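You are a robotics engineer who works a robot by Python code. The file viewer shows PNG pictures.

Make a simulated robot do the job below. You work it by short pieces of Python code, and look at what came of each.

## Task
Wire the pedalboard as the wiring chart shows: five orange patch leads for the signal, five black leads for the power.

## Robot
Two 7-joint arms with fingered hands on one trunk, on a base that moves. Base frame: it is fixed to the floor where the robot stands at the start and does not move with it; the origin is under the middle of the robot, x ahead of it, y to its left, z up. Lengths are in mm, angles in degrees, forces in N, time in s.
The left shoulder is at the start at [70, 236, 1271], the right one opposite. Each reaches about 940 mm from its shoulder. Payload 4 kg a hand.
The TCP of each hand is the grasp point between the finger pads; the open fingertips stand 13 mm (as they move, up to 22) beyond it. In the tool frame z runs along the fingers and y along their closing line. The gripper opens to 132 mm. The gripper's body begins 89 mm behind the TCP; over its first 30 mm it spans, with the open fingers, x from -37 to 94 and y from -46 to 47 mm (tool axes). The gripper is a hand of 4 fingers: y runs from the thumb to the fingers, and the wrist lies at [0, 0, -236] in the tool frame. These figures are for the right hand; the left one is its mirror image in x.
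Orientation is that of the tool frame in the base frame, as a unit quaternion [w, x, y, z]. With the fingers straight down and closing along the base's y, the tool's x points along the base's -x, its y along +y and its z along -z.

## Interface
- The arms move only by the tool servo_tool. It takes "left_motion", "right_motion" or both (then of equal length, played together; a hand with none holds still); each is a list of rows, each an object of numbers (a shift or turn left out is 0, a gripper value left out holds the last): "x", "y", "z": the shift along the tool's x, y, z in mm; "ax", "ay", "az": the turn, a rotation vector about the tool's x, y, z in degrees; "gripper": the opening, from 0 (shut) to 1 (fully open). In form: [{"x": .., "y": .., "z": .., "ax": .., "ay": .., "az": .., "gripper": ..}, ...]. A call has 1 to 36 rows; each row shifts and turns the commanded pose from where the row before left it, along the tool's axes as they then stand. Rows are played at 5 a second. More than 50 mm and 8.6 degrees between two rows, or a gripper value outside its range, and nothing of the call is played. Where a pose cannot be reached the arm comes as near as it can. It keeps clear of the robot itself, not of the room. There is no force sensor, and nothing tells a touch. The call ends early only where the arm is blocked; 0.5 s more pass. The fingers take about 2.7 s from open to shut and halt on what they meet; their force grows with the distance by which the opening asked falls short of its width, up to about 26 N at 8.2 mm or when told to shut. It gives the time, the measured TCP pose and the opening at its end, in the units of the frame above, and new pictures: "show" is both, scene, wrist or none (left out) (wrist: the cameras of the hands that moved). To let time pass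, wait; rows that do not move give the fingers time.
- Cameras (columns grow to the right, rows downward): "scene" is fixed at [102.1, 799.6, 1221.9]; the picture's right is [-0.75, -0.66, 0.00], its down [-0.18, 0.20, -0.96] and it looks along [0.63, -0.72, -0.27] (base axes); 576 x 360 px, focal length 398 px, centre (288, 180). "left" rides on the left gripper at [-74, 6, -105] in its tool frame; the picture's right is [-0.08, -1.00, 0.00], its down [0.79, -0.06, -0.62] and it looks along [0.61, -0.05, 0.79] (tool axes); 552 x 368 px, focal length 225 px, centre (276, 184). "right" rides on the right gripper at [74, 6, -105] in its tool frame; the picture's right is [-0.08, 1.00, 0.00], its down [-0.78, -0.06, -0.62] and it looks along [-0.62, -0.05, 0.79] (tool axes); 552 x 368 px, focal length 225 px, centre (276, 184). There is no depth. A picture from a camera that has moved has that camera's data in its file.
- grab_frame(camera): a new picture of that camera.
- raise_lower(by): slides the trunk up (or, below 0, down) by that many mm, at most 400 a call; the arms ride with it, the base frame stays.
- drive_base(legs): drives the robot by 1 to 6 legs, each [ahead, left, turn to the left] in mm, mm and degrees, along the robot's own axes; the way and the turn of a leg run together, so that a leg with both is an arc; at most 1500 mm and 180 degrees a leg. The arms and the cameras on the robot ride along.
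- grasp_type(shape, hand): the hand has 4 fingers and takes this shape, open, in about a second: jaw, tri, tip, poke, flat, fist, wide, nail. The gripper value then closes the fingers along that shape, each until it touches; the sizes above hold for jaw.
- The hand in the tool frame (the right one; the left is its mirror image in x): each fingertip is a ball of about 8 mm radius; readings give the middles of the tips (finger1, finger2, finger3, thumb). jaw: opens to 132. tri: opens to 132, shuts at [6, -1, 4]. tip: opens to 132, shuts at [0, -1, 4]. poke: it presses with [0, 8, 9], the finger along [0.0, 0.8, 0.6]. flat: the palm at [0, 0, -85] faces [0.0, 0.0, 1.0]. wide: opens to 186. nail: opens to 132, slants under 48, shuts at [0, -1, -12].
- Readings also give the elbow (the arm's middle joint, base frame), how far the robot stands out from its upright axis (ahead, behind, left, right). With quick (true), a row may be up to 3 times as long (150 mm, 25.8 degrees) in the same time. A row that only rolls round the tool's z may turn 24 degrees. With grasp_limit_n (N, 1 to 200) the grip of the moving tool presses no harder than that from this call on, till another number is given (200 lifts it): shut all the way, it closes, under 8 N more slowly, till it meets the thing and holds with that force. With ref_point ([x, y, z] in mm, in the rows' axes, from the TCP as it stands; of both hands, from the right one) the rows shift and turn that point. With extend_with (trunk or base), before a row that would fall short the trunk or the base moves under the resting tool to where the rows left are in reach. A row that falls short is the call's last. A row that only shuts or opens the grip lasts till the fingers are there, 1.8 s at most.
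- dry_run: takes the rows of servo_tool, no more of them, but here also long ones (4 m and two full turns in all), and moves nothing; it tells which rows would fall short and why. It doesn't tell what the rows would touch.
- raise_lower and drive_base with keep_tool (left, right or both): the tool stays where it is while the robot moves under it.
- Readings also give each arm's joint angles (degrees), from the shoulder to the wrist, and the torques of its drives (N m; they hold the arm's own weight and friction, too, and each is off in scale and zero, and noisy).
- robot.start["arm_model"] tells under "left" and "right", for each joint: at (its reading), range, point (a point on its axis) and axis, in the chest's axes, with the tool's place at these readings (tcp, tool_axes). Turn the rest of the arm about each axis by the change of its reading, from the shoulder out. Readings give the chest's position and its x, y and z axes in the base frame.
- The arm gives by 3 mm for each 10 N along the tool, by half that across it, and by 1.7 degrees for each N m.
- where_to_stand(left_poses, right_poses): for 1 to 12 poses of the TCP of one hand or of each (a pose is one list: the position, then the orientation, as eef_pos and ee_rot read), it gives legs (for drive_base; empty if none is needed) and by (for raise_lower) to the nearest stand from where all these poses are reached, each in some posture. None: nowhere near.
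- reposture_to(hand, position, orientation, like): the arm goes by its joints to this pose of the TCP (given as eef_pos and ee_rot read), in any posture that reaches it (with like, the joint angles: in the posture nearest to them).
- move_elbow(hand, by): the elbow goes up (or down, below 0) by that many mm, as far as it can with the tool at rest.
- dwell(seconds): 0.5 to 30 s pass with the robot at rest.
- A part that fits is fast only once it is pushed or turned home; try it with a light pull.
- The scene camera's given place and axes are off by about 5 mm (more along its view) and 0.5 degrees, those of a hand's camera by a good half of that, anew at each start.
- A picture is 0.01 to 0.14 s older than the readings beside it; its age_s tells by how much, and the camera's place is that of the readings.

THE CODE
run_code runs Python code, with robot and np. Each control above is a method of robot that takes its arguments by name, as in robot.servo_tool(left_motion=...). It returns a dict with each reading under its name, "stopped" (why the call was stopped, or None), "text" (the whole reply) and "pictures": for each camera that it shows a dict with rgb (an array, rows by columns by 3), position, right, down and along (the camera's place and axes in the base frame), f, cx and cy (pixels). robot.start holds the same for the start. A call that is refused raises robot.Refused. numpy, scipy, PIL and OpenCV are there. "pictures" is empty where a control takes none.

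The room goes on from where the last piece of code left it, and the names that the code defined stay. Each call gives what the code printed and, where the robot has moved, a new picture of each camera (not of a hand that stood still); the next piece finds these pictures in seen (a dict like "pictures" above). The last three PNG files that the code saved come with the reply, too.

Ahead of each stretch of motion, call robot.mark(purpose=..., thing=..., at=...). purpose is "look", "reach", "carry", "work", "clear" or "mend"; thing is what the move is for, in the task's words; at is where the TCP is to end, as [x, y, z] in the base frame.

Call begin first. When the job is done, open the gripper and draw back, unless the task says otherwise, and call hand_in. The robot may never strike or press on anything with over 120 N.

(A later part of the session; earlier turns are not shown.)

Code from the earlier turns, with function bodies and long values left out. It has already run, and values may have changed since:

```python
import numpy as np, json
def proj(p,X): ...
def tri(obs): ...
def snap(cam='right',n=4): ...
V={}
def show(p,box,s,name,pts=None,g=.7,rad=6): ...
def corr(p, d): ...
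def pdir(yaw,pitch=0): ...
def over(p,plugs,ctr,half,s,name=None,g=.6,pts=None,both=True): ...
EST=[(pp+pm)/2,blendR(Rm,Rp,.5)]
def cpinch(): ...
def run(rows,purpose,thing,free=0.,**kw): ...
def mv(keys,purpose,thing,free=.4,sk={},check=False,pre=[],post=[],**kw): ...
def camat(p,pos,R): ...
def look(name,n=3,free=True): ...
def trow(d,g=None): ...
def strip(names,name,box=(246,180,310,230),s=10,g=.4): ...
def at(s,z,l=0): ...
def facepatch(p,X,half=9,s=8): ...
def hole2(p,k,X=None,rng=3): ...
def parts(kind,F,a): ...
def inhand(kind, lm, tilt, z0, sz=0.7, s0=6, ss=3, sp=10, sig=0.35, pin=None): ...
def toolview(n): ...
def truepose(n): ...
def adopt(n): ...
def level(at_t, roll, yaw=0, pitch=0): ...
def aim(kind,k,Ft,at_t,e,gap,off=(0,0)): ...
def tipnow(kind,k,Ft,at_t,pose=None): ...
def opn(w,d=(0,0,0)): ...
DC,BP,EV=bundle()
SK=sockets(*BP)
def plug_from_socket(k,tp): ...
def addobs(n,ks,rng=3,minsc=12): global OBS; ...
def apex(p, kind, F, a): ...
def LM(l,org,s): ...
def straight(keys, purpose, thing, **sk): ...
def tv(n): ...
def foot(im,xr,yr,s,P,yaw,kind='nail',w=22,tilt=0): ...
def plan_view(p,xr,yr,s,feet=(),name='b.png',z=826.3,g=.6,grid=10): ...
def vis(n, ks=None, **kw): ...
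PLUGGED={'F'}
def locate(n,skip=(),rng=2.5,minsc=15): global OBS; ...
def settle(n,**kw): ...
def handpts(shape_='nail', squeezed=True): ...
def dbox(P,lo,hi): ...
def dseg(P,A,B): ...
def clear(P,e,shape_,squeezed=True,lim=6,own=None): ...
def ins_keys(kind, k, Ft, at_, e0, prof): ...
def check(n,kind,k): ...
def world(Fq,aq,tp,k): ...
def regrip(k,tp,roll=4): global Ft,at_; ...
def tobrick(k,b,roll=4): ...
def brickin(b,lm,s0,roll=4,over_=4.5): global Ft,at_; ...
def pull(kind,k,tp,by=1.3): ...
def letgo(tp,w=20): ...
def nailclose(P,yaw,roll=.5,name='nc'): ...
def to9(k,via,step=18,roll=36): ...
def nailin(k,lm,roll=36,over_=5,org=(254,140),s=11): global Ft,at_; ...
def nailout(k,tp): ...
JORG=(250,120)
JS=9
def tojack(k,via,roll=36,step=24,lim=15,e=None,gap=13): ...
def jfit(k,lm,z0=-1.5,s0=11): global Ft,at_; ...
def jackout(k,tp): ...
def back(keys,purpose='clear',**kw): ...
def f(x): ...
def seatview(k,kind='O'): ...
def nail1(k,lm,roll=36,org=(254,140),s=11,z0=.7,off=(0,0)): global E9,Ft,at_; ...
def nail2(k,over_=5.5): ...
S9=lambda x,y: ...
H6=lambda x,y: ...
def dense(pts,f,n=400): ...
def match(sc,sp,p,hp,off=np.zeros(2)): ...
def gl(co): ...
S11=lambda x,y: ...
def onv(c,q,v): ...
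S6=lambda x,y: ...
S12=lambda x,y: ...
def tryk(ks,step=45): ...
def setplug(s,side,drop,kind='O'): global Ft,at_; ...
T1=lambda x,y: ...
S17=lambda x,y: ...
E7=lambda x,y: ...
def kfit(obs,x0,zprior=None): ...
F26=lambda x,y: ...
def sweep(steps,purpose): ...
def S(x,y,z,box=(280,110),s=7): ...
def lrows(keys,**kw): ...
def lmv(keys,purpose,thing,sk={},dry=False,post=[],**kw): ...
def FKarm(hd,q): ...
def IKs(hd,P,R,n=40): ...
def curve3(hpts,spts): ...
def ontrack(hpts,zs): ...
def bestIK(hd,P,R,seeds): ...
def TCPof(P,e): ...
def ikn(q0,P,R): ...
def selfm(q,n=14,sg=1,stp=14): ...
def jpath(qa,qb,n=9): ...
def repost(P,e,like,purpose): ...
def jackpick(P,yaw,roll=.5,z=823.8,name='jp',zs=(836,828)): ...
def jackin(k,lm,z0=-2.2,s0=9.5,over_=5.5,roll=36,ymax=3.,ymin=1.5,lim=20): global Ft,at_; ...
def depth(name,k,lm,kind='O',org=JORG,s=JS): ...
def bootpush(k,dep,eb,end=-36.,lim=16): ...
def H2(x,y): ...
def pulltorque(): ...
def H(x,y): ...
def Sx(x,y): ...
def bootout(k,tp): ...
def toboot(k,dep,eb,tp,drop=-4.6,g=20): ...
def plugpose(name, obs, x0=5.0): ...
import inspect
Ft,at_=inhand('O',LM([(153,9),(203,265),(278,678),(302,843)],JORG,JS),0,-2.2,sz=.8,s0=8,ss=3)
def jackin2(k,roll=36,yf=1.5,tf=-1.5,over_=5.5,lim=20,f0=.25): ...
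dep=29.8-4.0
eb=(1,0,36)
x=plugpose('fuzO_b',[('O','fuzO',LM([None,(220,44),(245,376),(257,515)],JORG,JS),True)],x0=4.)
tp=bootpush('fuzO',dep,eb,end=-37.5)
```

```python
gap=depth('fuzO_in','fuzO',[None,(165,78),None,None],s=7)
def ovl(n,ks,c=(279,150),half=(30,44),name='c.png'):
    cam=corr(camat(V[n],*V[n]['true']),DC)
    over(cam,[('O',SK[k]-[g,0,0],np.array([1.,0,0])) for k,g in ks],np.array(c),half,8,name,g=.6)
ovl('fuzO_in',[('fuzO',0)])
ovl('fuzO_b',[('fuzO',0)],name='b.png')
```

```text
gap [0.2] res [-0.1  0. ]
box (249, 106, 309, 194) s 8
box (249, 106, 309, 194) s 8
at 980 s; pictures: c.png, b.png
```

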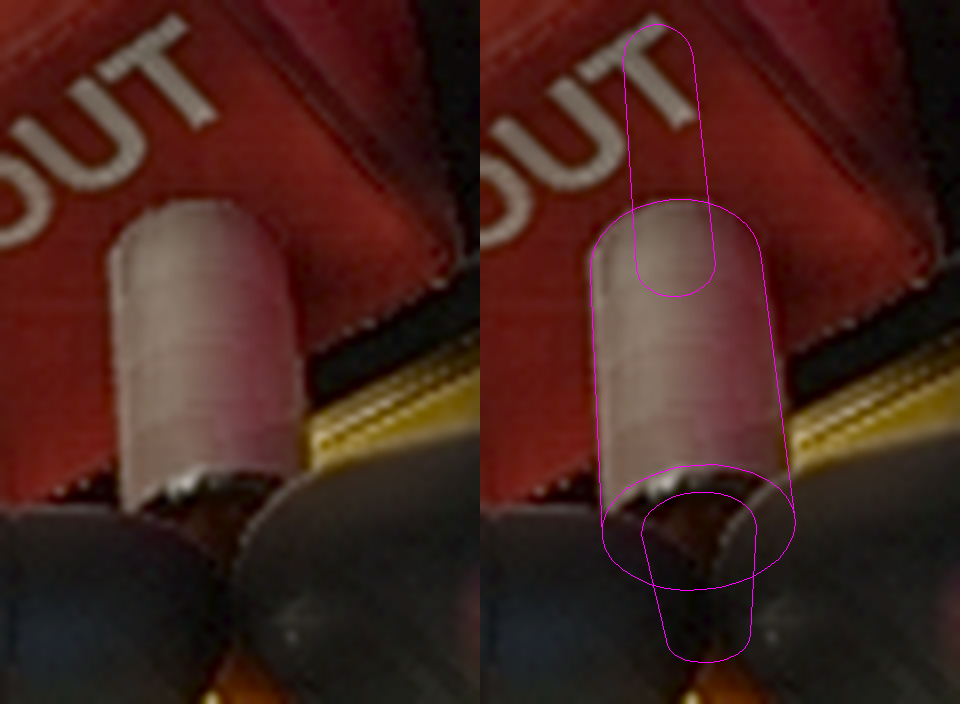

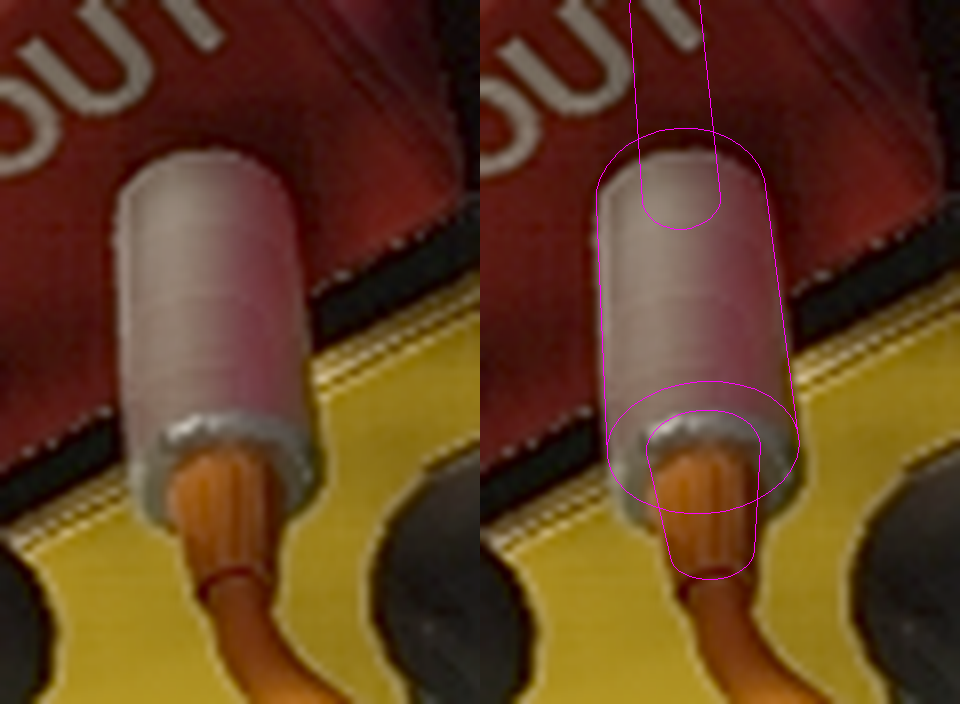

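```python
bootout('fuzO',tp)
```

```text
t 980.1 | pinch [ 810.35 -180.01  919.92] meas-cmd [-0.46  0.45  1.03] ypr [ 0.96  0.03 36.07] d [-0.04  0.03  0.07] w 0.0 | q [62, 68, -97, 65, -42, 38, 24] tq [14.23, 10.11, 7.63, -1.05, 0.95, 0.2, -0.01]
sockets ['E', 'revI'] worst px 0.07 | true-cmd [-0.01 -0.12  1.3 ]
tip-socket [28.07 -0.88  2.08]
t 981.2 | pinch [ 810.1  -180.78  921.42] meas-cmd [-0.71 -0.2   1.36] ypr [ 1.14  0.21 36.05] d [0.14 0.21 0.05] w 21.9 | q [62, 68, -97, 65, -42, 38, 23] tq [13.57, 9.16, 6.89, -1.05, 0.36, 0.68, 0.04]
sockets ['E', 'revI'] worst px 0.07 | true-cmd [-0.63 -0.56  1.09]
box (253, 142, 305, 230) s 8
at 981 s; pictures: scene, right, c.png, a.png
```

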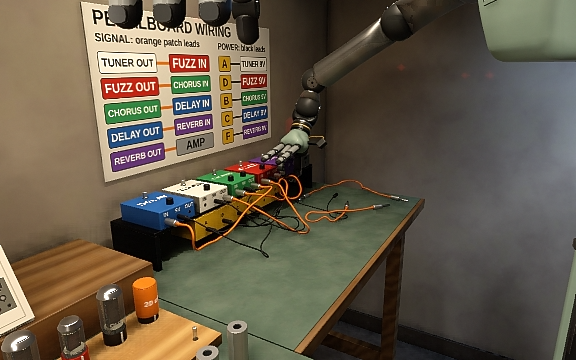

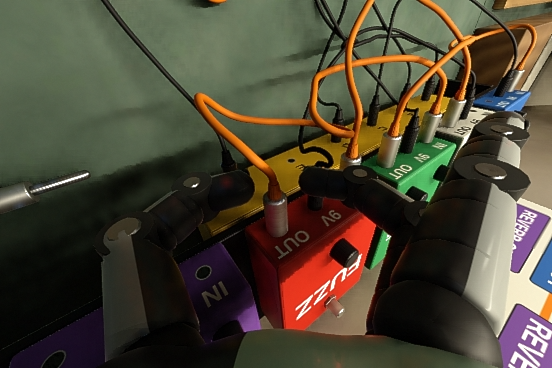

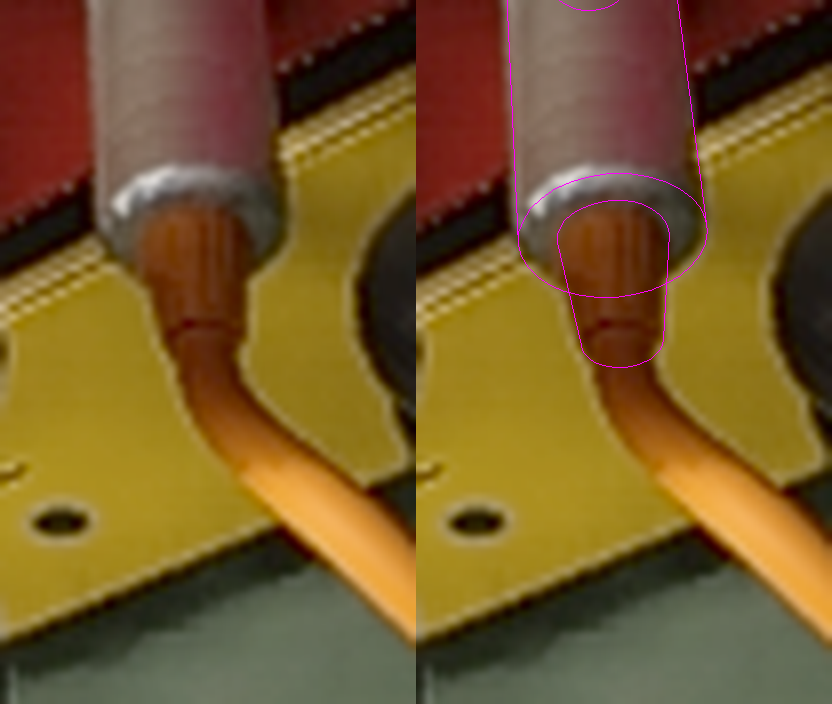

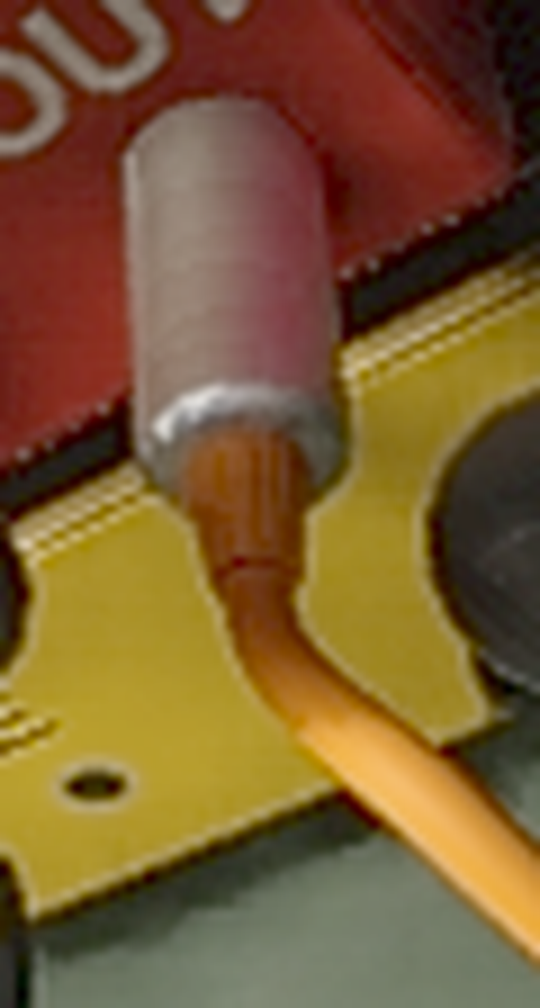

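```python
PLUGGED.add('fuzO')
cam=corr(camat(V['fuzO_free'],*V['fuzO_free']['true']),DC)
plan_view(cam,(640,860),(-420,-130),3.5,name='b.png',z=828)
p=snap('scene',3);show(p,(250,140,430,260),6,'a.png')
```

```text
at 981 s; pictures: b.png, a.png
```

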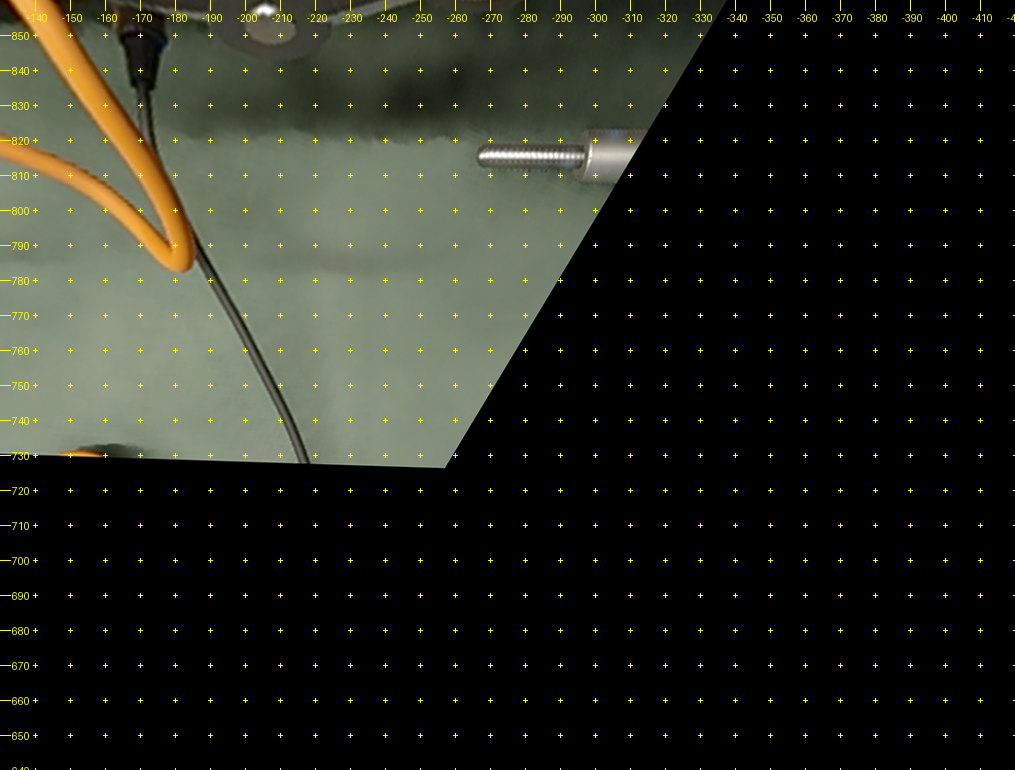

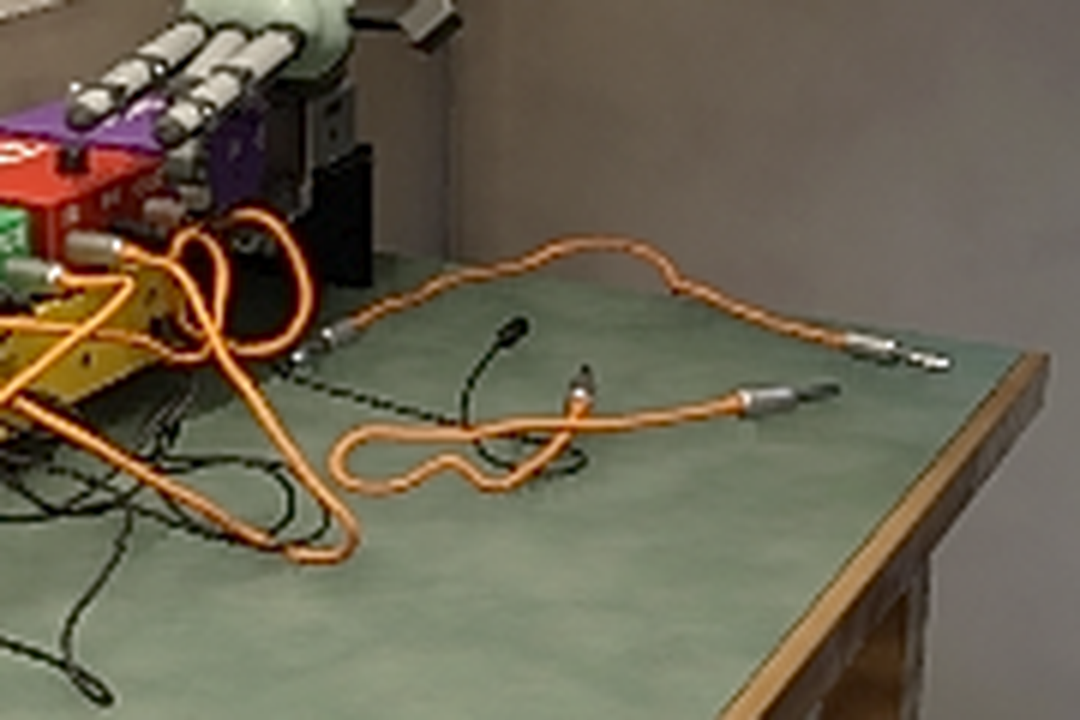

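```python
ps=snap('scene',3)
cam=corr(camat(V['fuzO_free'],*V['fuzO_free']['true']),DC)
for a_,b_ in (((301.5,189),(205,101)),((299,179),(225,130)),((296,198),(225,119)),((292,175.5),(258,160))):
    try:print(tri([(ps,a_),(cam,b_)]))
    except Exception as ex:print(ex)
for ee in ((0,18,6),(0,22,7),(8,20,6)):
    print(ee,end=' ');clear((833,-338,826),ee,'nail',squeezed=False,lim=12)
```

```text
not enough values to unpack (expected 3, got 2)
not enough values to unpack (expected 3, got 2)
not enough values to unpack (expected 3, got 2)
not enough values to unpack (expected 3, got 2)
(0, 18, 6) clear: {'thumb/table': -0.8, 'wingF/shelf': 0.7, 'finger/table': 1.1, 'wingF/rev': 2.9, 'wingR/table': 4.2, 'palm/rev': 5.7, 'palm/ampbox': 5.7, 'wingF/brick': 10.0}
(0, 22, 7) clear: {'thumb/table': -1.5, 'finger/table': 1.2, 'wingF/shelf': 3.9, 'wingR/table': 4.4, 'wingF/rev': 6.6, 'wingF/brick': 10.5}
(8, 20, 6) clear: {'thumb/table': -0.8, 'finger/table': 1.0, 'palm/ampbox': 3.1, 'wingR/table': 3.4, 'wingF/shelf': 9.5, 'palm/shelf': 10.1, 'wingF/rev': 10.7, 'wingF/brick': 10.8}
at 981 s; pictures: none, as the robot has not moved
```

```python
for a_,b_ in (((301.5,189),(205,101)),((301.5,189),(197,103)),((299,179),(225,130)),((296,198),(225,119)),((292,175.5),(258,160))):
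    print(tri([(ps,*a_),(cam,*b_)]))
P0=cpinch();print(P0)
up=-EST[1][:,2]
ks=[(P0+up*34+[-3,0,0],(1,2,36)),((790,-275,962),(3,14,20)),((785,-335,915),(5,22,7)),((800,-338,862),(5,22,7))]
tryk(ks,step=35)
tryk(ks+[((833,-338,826),(5,22,7))],step=35)
```

```text
(array([ 781.47, -192.18,  938.46]), [48.4, 48.4])
(array([ 780.19, -190.48,  939.55]), [48.7, 48.7])
(array([ 788.03, -192.7 ,  945.6 ]), [28.5, 28.5])
(array([ 799.15, -179.24,  916.09]), [53.7, 53.7])
(array([ 802.54, -188.59,  937.06]), [10.8, 10.8])
[ 810.82 -180.57  920.07]
10 every row is in reach
12 every row is in reach
at 981 s; pictures: scene
```

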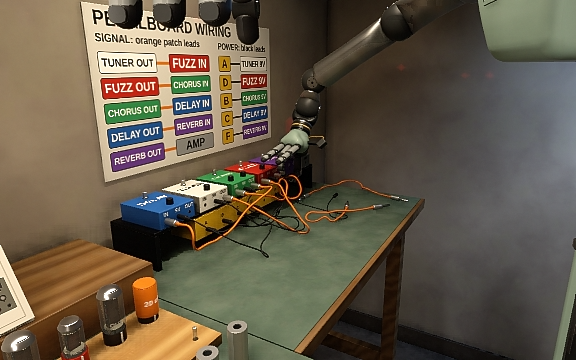

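```python
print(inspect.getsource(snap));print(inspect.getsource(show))
print(proj(ps,SK['fuzO']-[27,0,0]),proj(ps,SK['fuzI']-[27,0,0]),proj(ps,np.array([815,-310,828.])))
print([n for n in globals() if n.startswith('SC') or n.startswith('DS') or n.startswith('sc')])
```

```text
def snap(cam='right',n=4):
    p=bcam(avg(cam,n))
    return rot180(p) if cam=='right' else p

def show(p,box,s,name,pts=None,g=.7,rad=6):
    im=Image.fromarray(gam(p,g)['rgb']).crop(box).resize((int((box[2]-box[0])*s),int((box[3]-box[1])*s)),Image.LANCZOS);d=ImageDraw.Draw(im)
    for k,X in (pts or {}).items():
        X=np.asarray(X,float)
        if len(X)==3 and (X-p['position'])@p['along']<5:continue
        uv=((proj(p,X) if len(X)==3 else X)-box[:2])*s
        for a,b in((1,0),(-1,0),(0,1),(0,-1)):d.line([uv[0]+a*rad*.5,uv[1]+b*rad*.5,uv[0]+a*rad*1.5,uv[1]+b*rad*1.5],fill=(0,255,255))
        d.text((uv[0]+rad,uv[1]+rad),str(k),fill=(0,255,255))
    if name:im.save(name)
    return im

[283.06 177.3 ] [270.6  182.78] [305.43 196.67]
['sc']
at 981 s; pictures: none, as the robot has not moved
```

```python
for a_,b_ in (((301.5,187),(212,108)),((301.5,187),(200,97)),((299,179),(235,140)),((297,197),(200,100)),((292,175.5),(258,165)),((287,199),(260,121))):
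    print(tri([(ps,*a_),(cam,552-b_[0],368-b_[1])]))
```

```text
(array([ 771.23, -198.08,  896.37]), [1.6, 1.6])
(array([ 768.86, -200.36,  894.74]), [1.8, 1.8])
(array([ 779.73, -198.96,  918.84]), [1.4, 1.4])
(array([ 778.54, -191.82,  865.37]), [2.0, 2.0])
(array([ 795.41, -191.52,  926.54]), [2.1, 2.1])
(array([ 796.35, -156.91,  868.8 ]), [2.9, 2.9])
at 981 s; pictures: none, as the robot has not moved
```

```python
TH='orange patch lead (delay out to reverb in)'
r=run([trow(up*16),trow(up*18+[-3,0,0])],'clear',"orange patch lead (fuzz out to chorus in)",free=0)
r=mv(ks[1:3]+[((806,-338,858),(5,22,7))],'reach',TH,check=True,step=35)
look('y0',3)
plan_view(tv('y0'),(660,870),(-480,-170),3.3,name='b.png',z=828)
```

```text
t 982.2 | pinch [ 807.6  -202.09  949.42] meas-cmd [-0.57 -1.53  1.85] ypr [ 1.09  0.07 36.06] d [0.09 0.07 0.06] w 22.2 | q [65, 72, -97, 66, -46, 39, 21] tq [12.97, 8.44, 7.37, -0.94, 0.27, 0.84, 0.01]
t 985.3 | pinch [ 806.71 -337.65  858.05] meas-cmd [0.71 0.36 0.06] ypr [ 4.93 21.98  7.15] d [-0.07 -0.02  0.15] w 22.0 | q [52, 79, -101, 76, -18, 4, 18] tq [9.22, 14.07, 6.31, -0.69, 0.67, 0.03, 0.01]
at 985 s; pictures: scene, right, b.png
```

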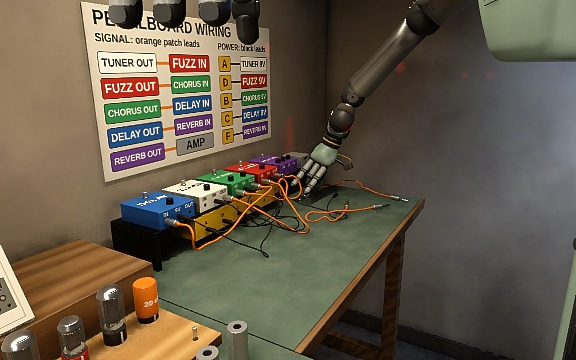

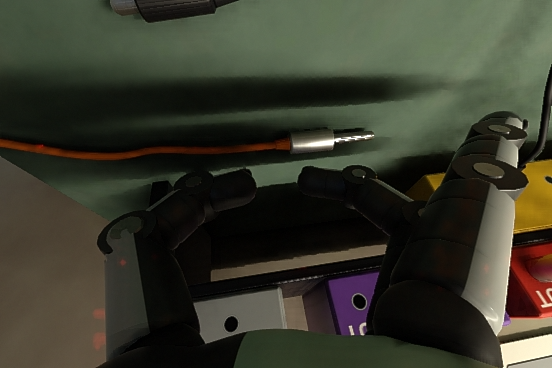

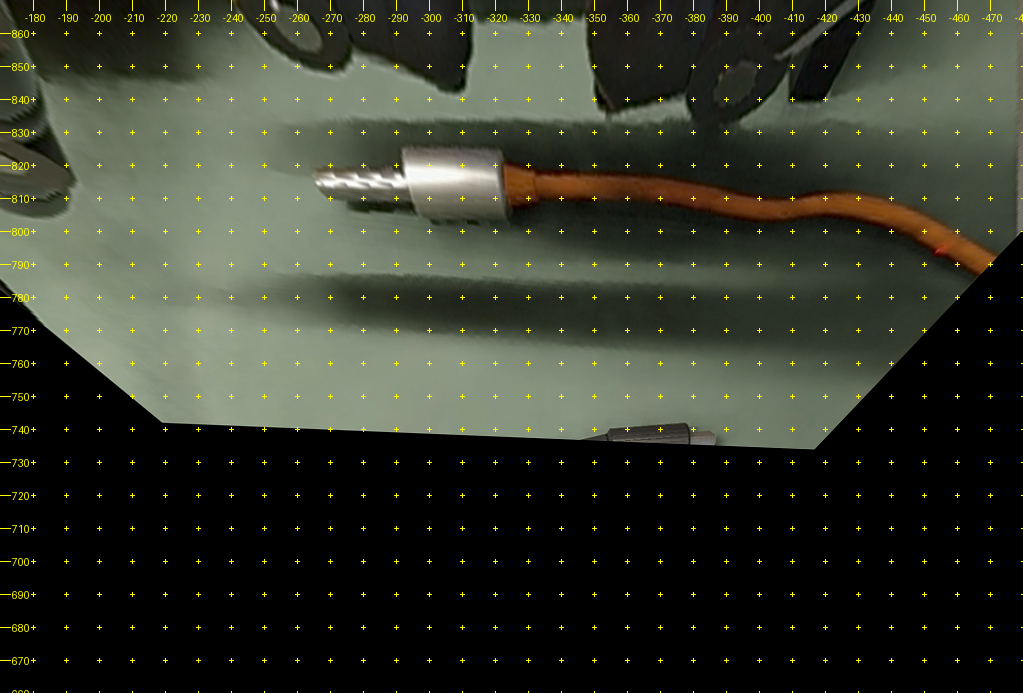

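```python
ee=(5,22,6.5)
clear((835.5,-335,826.3),ee,'nail',squeezed=False,lim=9)
r=straight([((820,-336,851),ee),((832,-335,843),ee),((835.5,-335,833),ee),((835.5,-335,826.3),ee)],'reach',TH)
r=straight([((u,-335,826.3),ee) for u in (830,823,816,809)],'work',TH)
look('y1',3)
plan_view(tv('y1'),(700,870),(-440,-200),4,name='b.png',z=828)
```

```text
clear: {'thumb/table': -0.9, 'finger/table': 1.4, 'wingR/table': 3.8, 'wingF/shelf': 6.0, 'wingF/brick': 6.1, 'palm/ampbox': 6.2, 'wingF/rev': 8.0}
t 986.4 | pinch [ 835.83 -336.04  829.76] meas-cmd [ 0.33 -1.01  3.47] ypr [ 5.09 22.05  6.76] d [0.09 0.05 0.26] w 22.0 | q [53, 71, -106, 66, -16, 8, 20] tq [11.21, 13.14, 5.6, -1.25, 0.72, -0.03, 0.04]
t 987.6 | pinch [ 809.05 -336.92  827.96] meas-cmd [ 0.07 -1.92  1.67] ypr [ 4.94 22.13  6.54] d [-0.06  0.13  0.04] w 22.0 | q [52, 75, -106, 71, -13, 5, 20] tq [9.01, 12.57, 5.2, -1.54, 0.63, 0.16, 0.08]
at 988 s; pictures: scene, right, b.png
```

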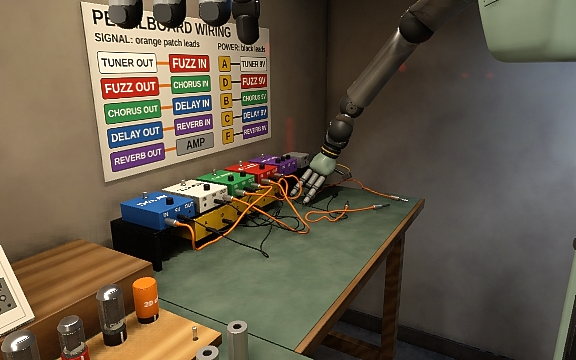

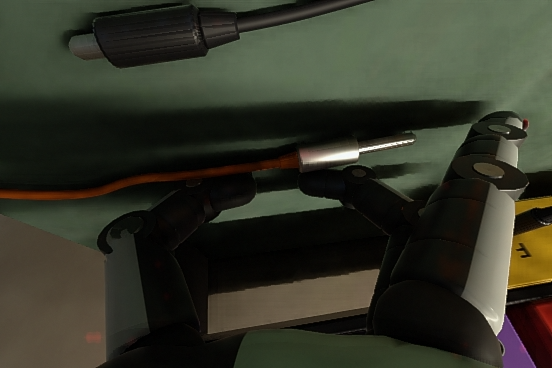

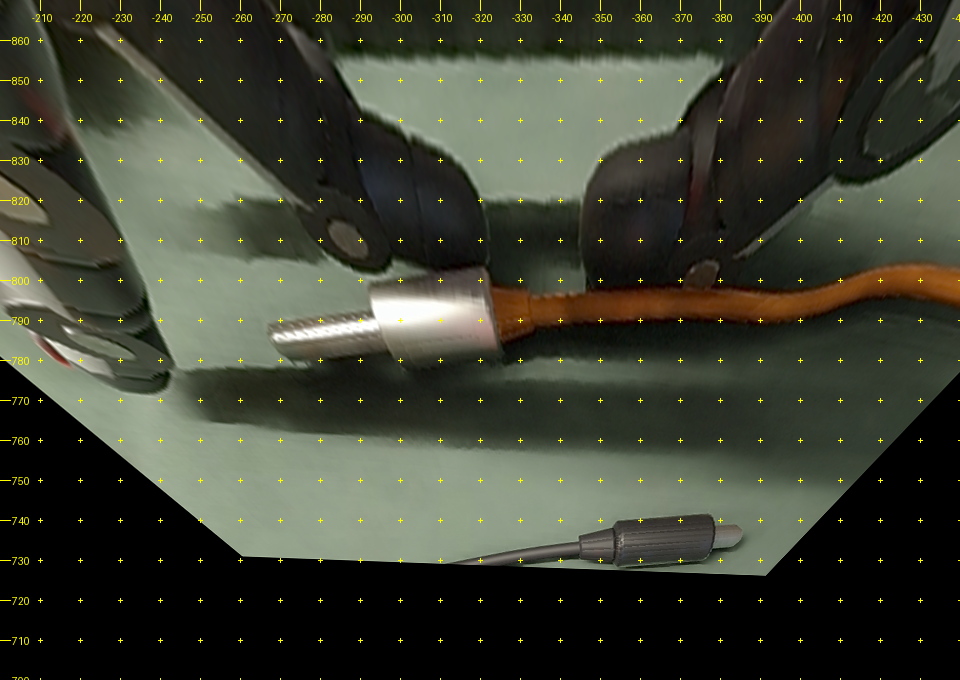

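```python
ks=[]
for f in np.linspace(0,1,7)[1:]:
    y=5-45*f;a=pdir(y)[:2];l=np.array([-a[1],a[0]]);C=np.array([791,-313.5])*(1-f)+np.array([781,-312])*f
    P=C-(24+2*f)*l+16*a;ks.append(((P[0],P[1],826.0),(y,22-6*f,6.5-2*f)))
for P,e in ks[1::2]:print(np.round(P),end=' ');clear(P,e,'nail',squeezed=False,lim=9)
tryk(ks,step=45)
```

```text
[ 799. -340.  826.] clear: {'thumb/table': -0.8, 'finger/table': 1.0, 'wingR/table': 3.1}
[ 788. -342.  826.] clear: {'thumb/table': -0.6, 'finger/table': 0.9, 'wingR/table': 2.7}
[ 777. -342.  826.] clear: {'thumb/table': -0.4, 'finger/table': 0.9, 'wingR/table': 2.3}
8 every row is in reach
at 988 s; pictures: scene
```

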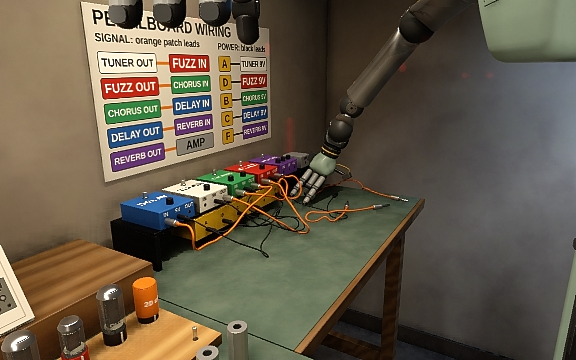

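```python
r=straight(ks,'work',TH)
look('y2',3)
plan_view(tv('y2'),(680,860),(-440,-200),4,name='b.png',z=828)
```

```text
t 989.3 | pinch [ 778.36 -345.9   827.6 ] meas-cmd [ 1.8  -3.71  1.6 ] ypr [-40.14  15.98   4.42] d [-0.14 -0.02 -0.08] w 21.9 | q [50, 74, -97, 78, -32, -14, 64] tq [9.63, 12.95, 5.52, 0.36, -0.04, 0.13, 0.07]
at 989 s; pictures: scene, right, b.png
```

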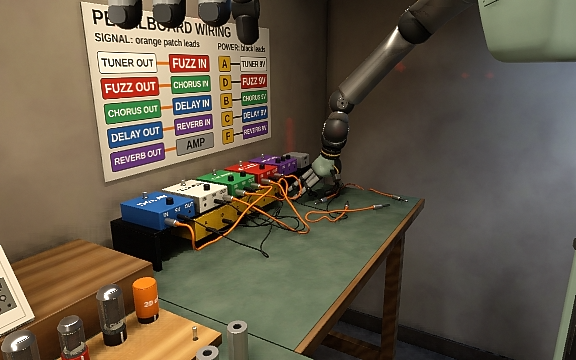

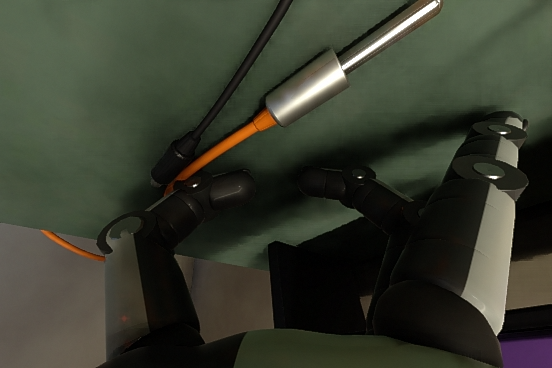

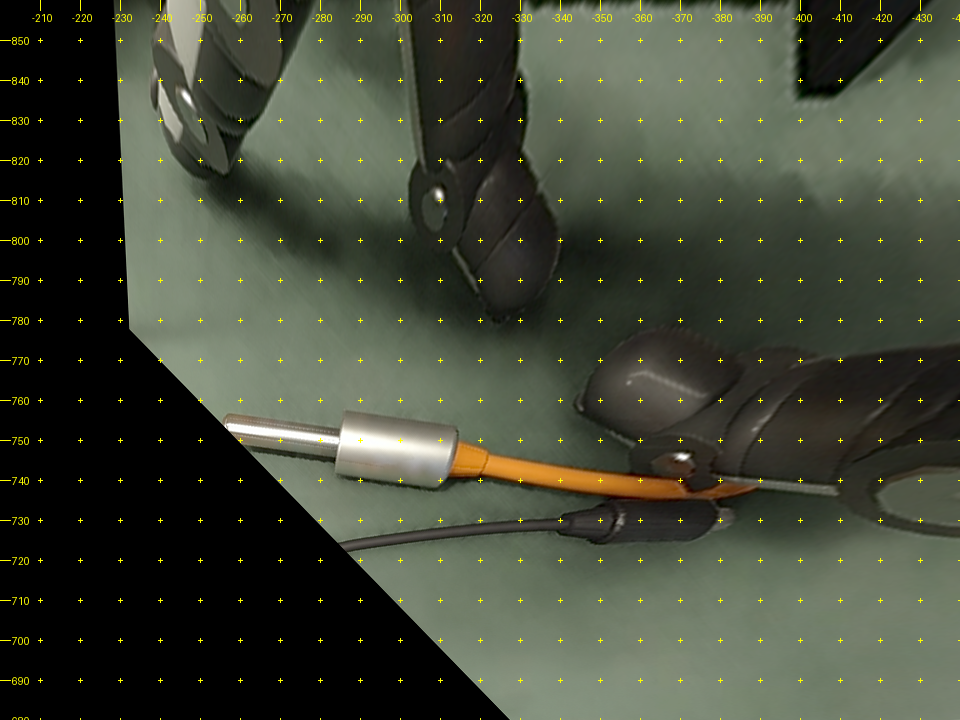

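```python
ks=[((775,-342,846),(-28,14,4.5)),((760,-335,872),(10,10,4)),((742,-312,905),(65,0,1))]
r=mv(ks,'reach',TH,check=True,step=35)
look('y3',3)
plan_view(tv('y3'),(580,850),(-480,-160),3.2,name='b.png',z=826)
p=snap('scene',3);show(p,(250,140,430,260),6,'a.png')
```

```text
t 993.4 | pinch [ 742.74 -312.22  903.89] meas-cmd [ 0.77 -0.24 -1.12] ypr [65.19 -0.01  0.73] d [ 0.19 -0.01 -0.27] w 22.3 | q [69, 78, -103, 83, -56, 0, -39] tq [11.05, 7.01, 6.95, -0.26, -0.18, 0.07, 0.07]
at 993 s; pictures: scene, right, b.png, a.png
```

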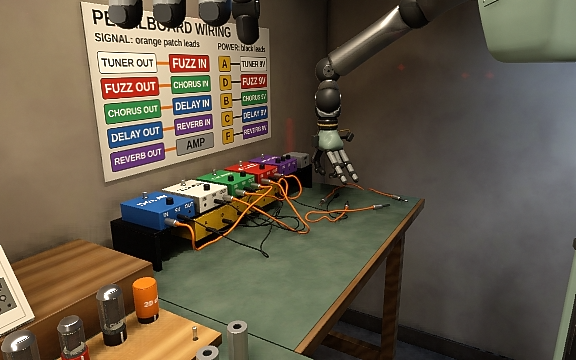

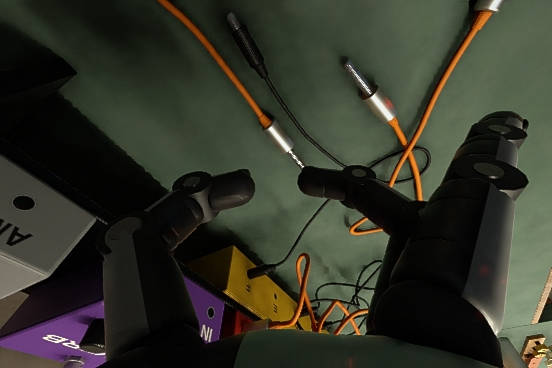

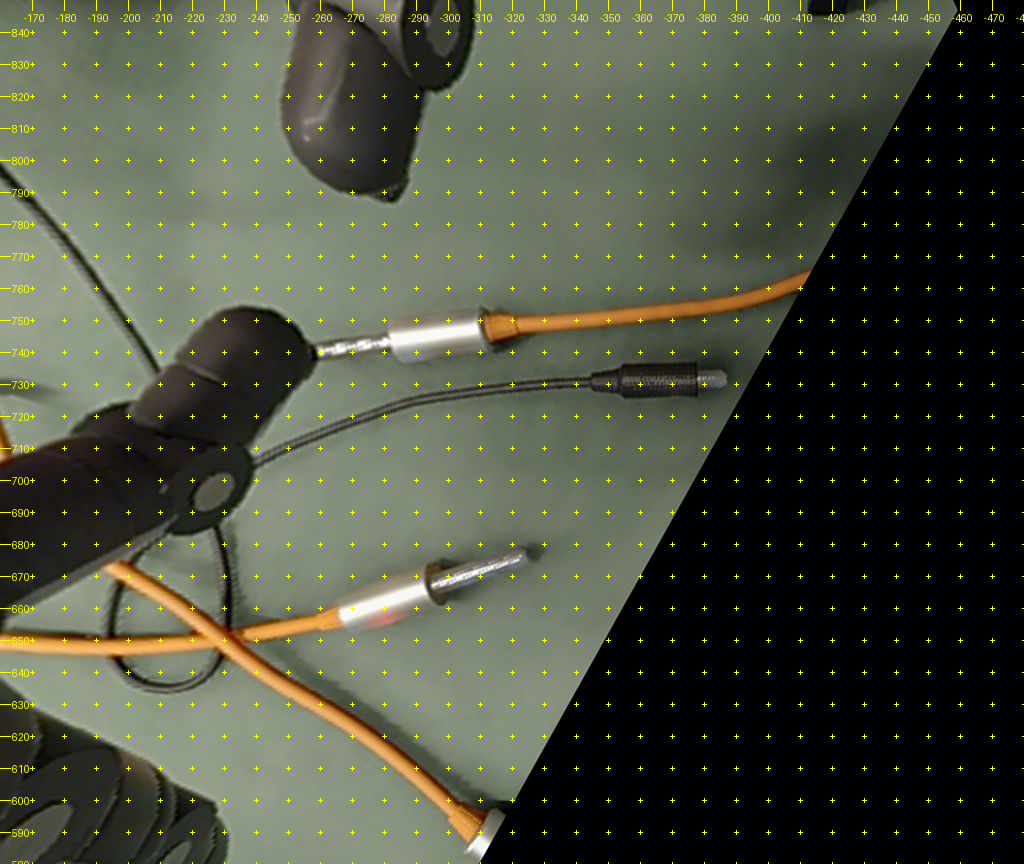

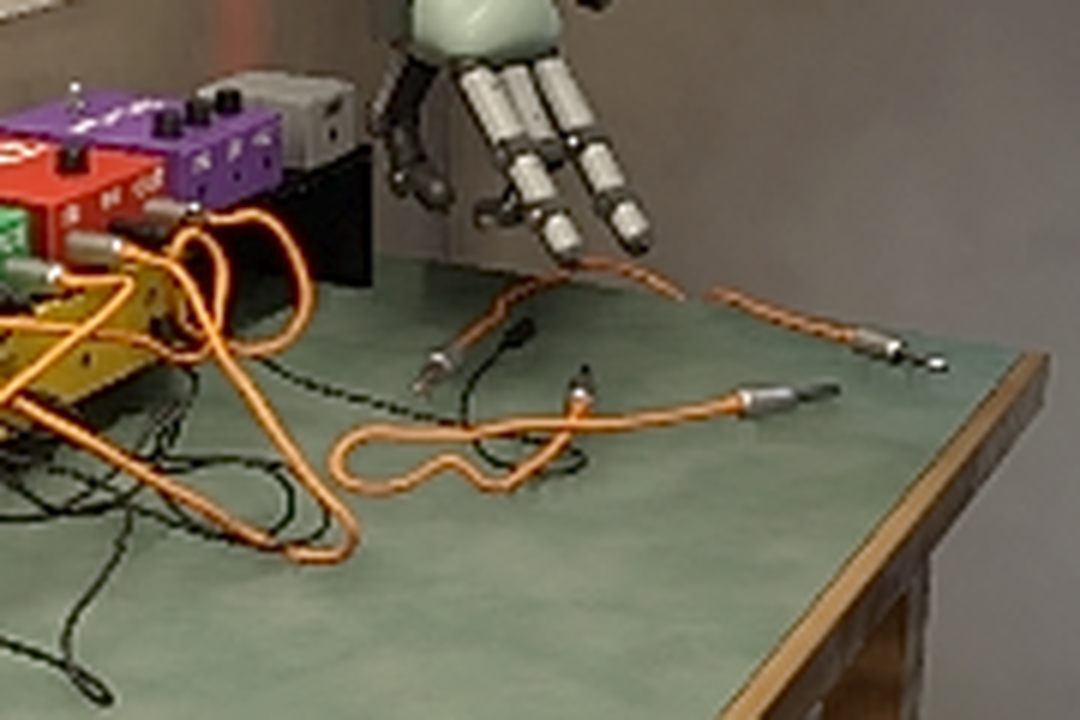

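```python
r=mv([((746,-303,875),(90,3,2.5)),((746.3,-302.6,852),(97,5,3.3))],'reach',TH,check=True,step=30,g=24)
look('y4',3)
plan_view(tv('y4'),(620,820),(-400,-220),5,[((746.3,-302.6),97,'nail',24)],name='b.png',z=828)
```

```text
Traceback (most recent call last):
  File "code388", line 1, in <module>
    r=mv([((746,-303,875),(90,3,2.5)),((746.3,-302.6,852),(97,5,3.3))],'reach',TH,check=True,step=30,g=24)
  File "code34", line 28, in mv
    d=robot.dry_run(right_motion=rows[:36])
Refused: 3.145833333333333 is not a number from 0 to 1
at 993 s; pictures: none, as the robot has not moved
```

```python
r=mv([((746,-303,875),(90,3,2.5)),((746.3,-302.6,852),(97,5,3.3))],'reach',TH,check=True,step=30)
look('y4',3)
plan_view(tv('y4'),(620,820),(-400,-220),5,[((746.3,-302.6),97,'nail',22)],name='b.png',z=828)
```

```text
t 995.3 | pinch [ 746.99 -303.    850.9 ] meas-cmd [ 0.69 -0.4  -1.1 ] ypr [97.15  5.03  3.22] d [ 0.15  0.03 -0.08] w 22.3 | q [68, 70, -112, 72, -48, 11, -71] tq [12.27, 8.61, 5.96, -1.06, -0.08, 0.06, 0.06]
at 995 s; pictures: scene, right, b.png
```

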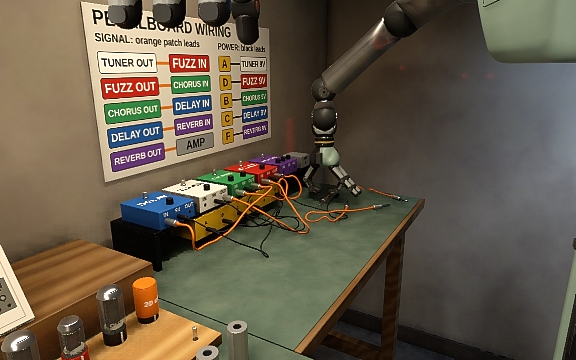

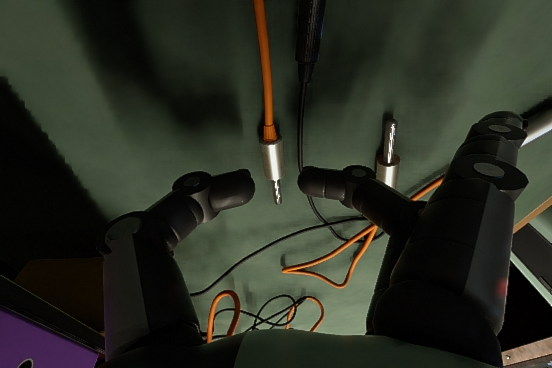

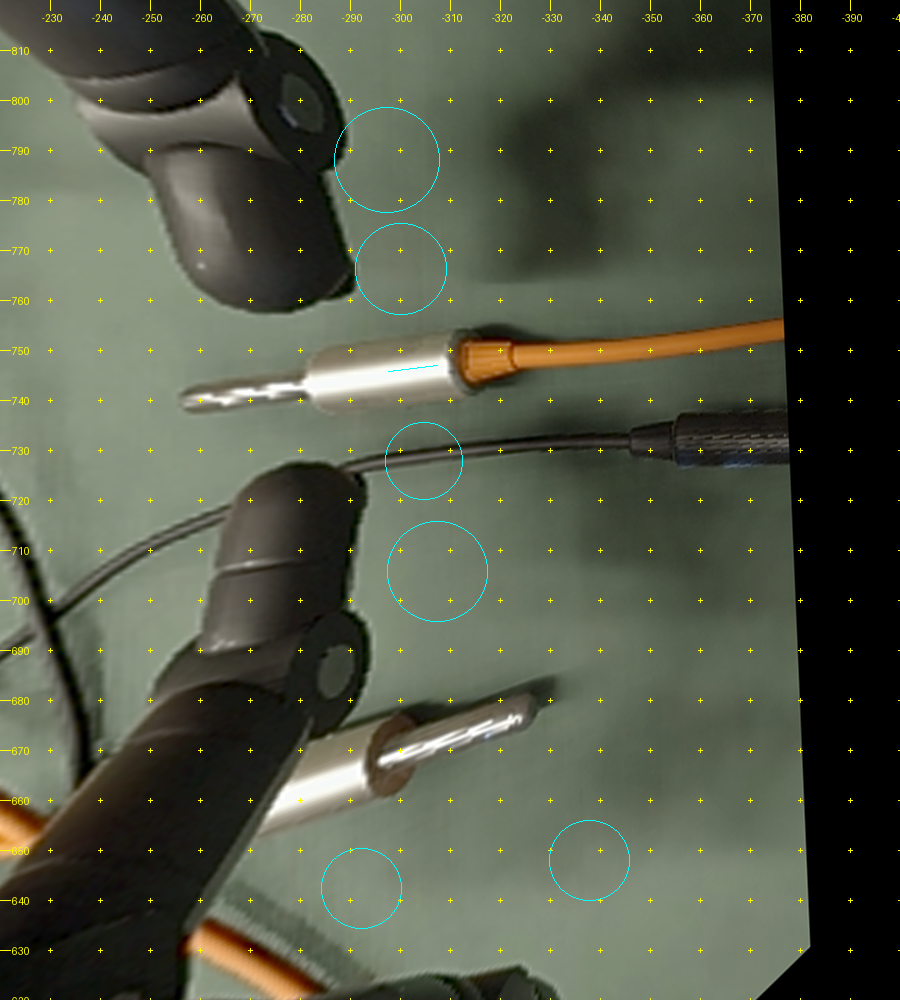

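```python
def jackpick2(P,e,z=823.8,name='jp',zs=(836,828),lift=(6,8,8,8)):
    r=straight([((P[0],P[1],zz),e) for zz in tuple(zs)+(z,)],'reach',TH,grasp_limit_n=5)
    r=run([dict(gripper=0.),dict(x=0.)],'reach',TH,grasp_limit_n=5)
    look(name+'0',3,free=False)
    r=run([trow([0,0,d]) for d in lift],'carry',TH,free=.4)
    look(name+'1',3);strip([name+'0',name+'1'],'a.png',box=(250,120,310,232),s=JS,g=.6)
    print(r['right_fingertips']);return r['right_gripper_width']>7
ok=jackpick2((746.3,-303),(97,5,3.3),z=825,name='yj',zs=(838,830));print(ok)
```

```text
t 996.3 | pinch [ 745.82 -303.79  825.1 ] meas-cmd [-0.48 -0.79  0.1 ] ypr [96.99  4.96  3.32] d [-0.01 -0.04  0.02] w 22.6 | q [64, 67, -112, 67, -45, 13, -71] tq [11.52, 7.79, 5.05, -1.35, 0.18, -0.07, 0.06]
t 998.0 | pinch [ 745.3  -302.98  826.59] meas-cmd [-1.03  0.03  1.6 ] ypr [96.91  5.07  3.55] d [-0.09  0.07  0.25] w 10.0 | q [64, 67, -112, 67, -45, 13, -71] tq [12.78, 7.59, 5.01, -1.57, 0.7, -0.18, 0.03]
t 999.7 | pinch [ 743.83 -304.11  854.3 ] meas-cmd [-2.48 -1.12 -0.7 ] ypr [96.99  4.96  3.32] d [-0.01 -0.04  0.02] w 9.9 | q [68, 71, -111, 72, -49, 10, -71] tq [12.16, 7.36, 6.12, -1.06, -0.16, 0.31, 0.01]
[[23.6, 83.5, 0.7], [-0.3, 12.3, -12.0], [-22.6, 88.0, -0.7], [0.1, -14.1, -12.9]]
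True
at 1000 s; pictures: scene, right, a.png
```

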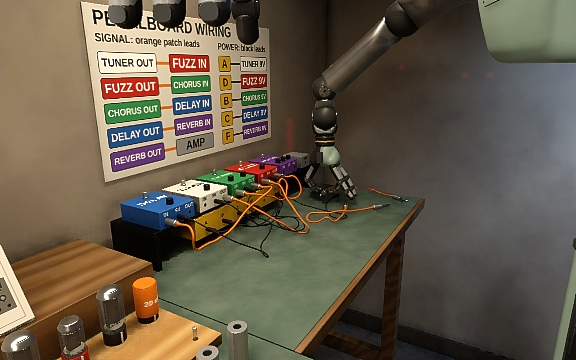

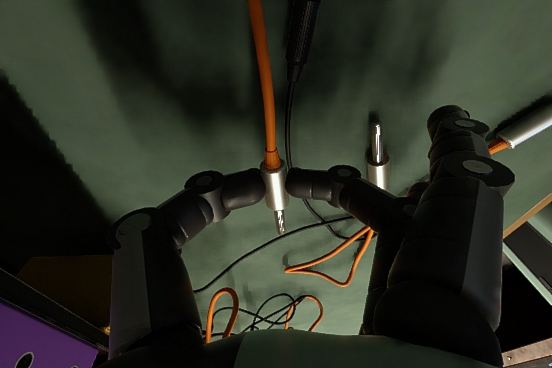

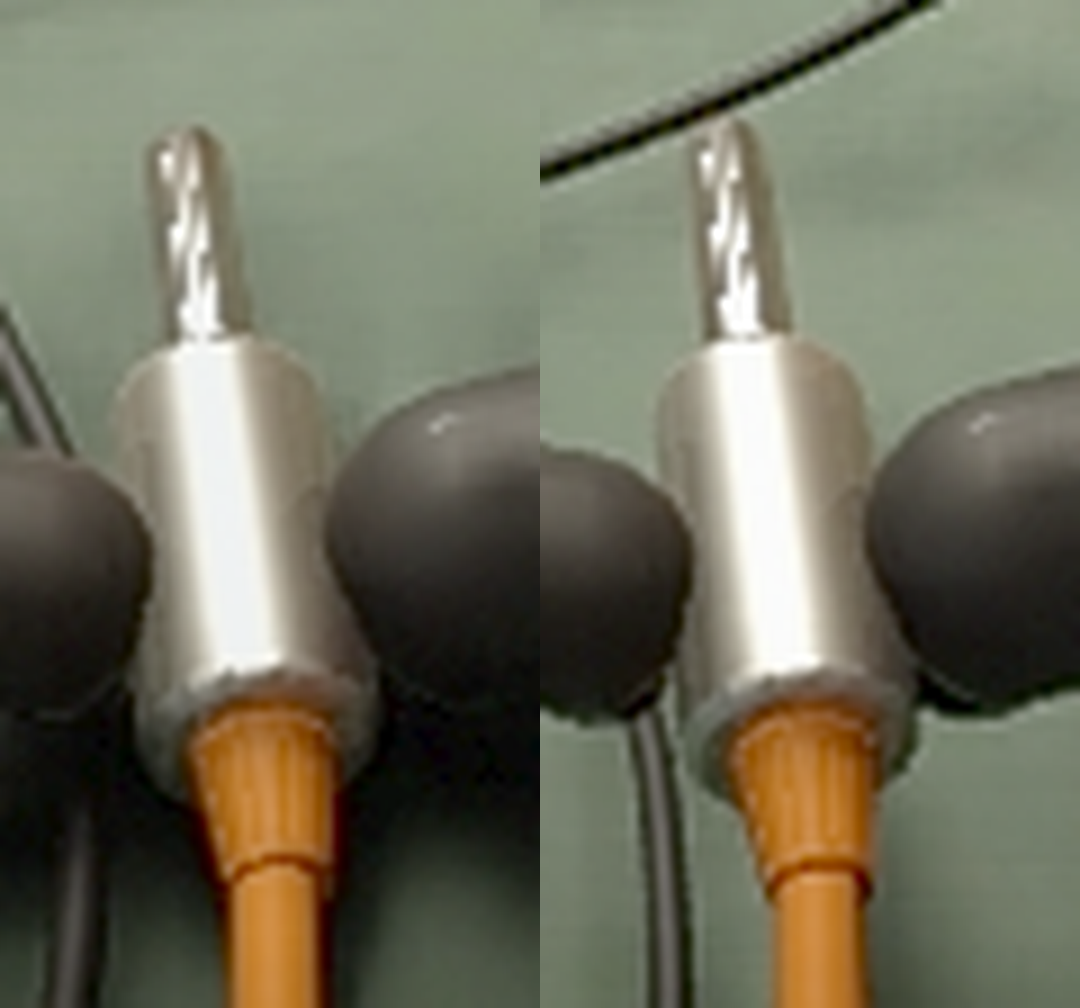

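```python
Ft,at_=inhand('O',LM([(185,120),(212,336),(265,700),(278,860)],JORG,JS),0,-1.5,sz=1.5,s0=9,ss=2)
for rl in (20,28,36,44):
    print(rl,np.round(level(at_,rl),1),end=' ');clear(SK['revI']+[-19.3,-1,-1],(1.5,1,rl),'nail',own='revI',lim=7)
print(bestIK if 0 else '')
```

```text
s,side,drop,pitch,yaw [10.72  0.53 -0.79 -3.2   1.26] sd [0.9  0.13 1.02 0.66 0.24] res [-0.2  0.   0.5 -0.1 -0.5  0.3  0.2 -0.2]
20 [-1.3  2.7 20. ] clear: {'wingF/fuz': -8.4, 'wingF/plug fuz9': 4.0, 'wingF/knob-147': 4.8, 'thumb/rev': 6.6}
28 [-1.4  2.5 28. ] clear: {'wingF/fuz': -6.5, 'wingF/knob-147': 4.6, 'thumb/rev': 6.5}
36 [-1.6  2.3 36. ] clear: {'wingF/fuz': 3.7, 'thumb/rev': 6.4}
44 [-1.7  2.  44. ] clear: {'thumb/rev': 6.3}
at 1000 s; pictures: none, as the robot has not moved
```

```python
via=[((742,-303,890),(82,4,6)),((745,-285,923),(42,3,20)),((765,-245,926),(8,2,36))]
tojack('revI',via,lim=8,e=(0,2,38),step=30,gap=14)
```

```text
t 1004.4 | pinch [ 789.36 -230.92  921.  ] meas-cmd [1.4  2.36 0.48] ypr [ 0.31  2.11 38.31] d [0.31 0.11 0.31] w 8.5 | q [48, 74, -80, 64, -45, 40, 16] tq [11.81, 14.49, 6.83, -0.54, 0.16, 0.74, 0.06]
[[23.6, 78.1, 3.2], [0.0, 10.1, -11.1], [-22.7, 89.1, -1.0], [0.1, -14.1, -12.9]]
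sockets ['revI', 'rev9'] worst px 0.08 | true-cmd [0.38 0.93 0.43]
at 1004 s; pictures: scene, right, a.png
```

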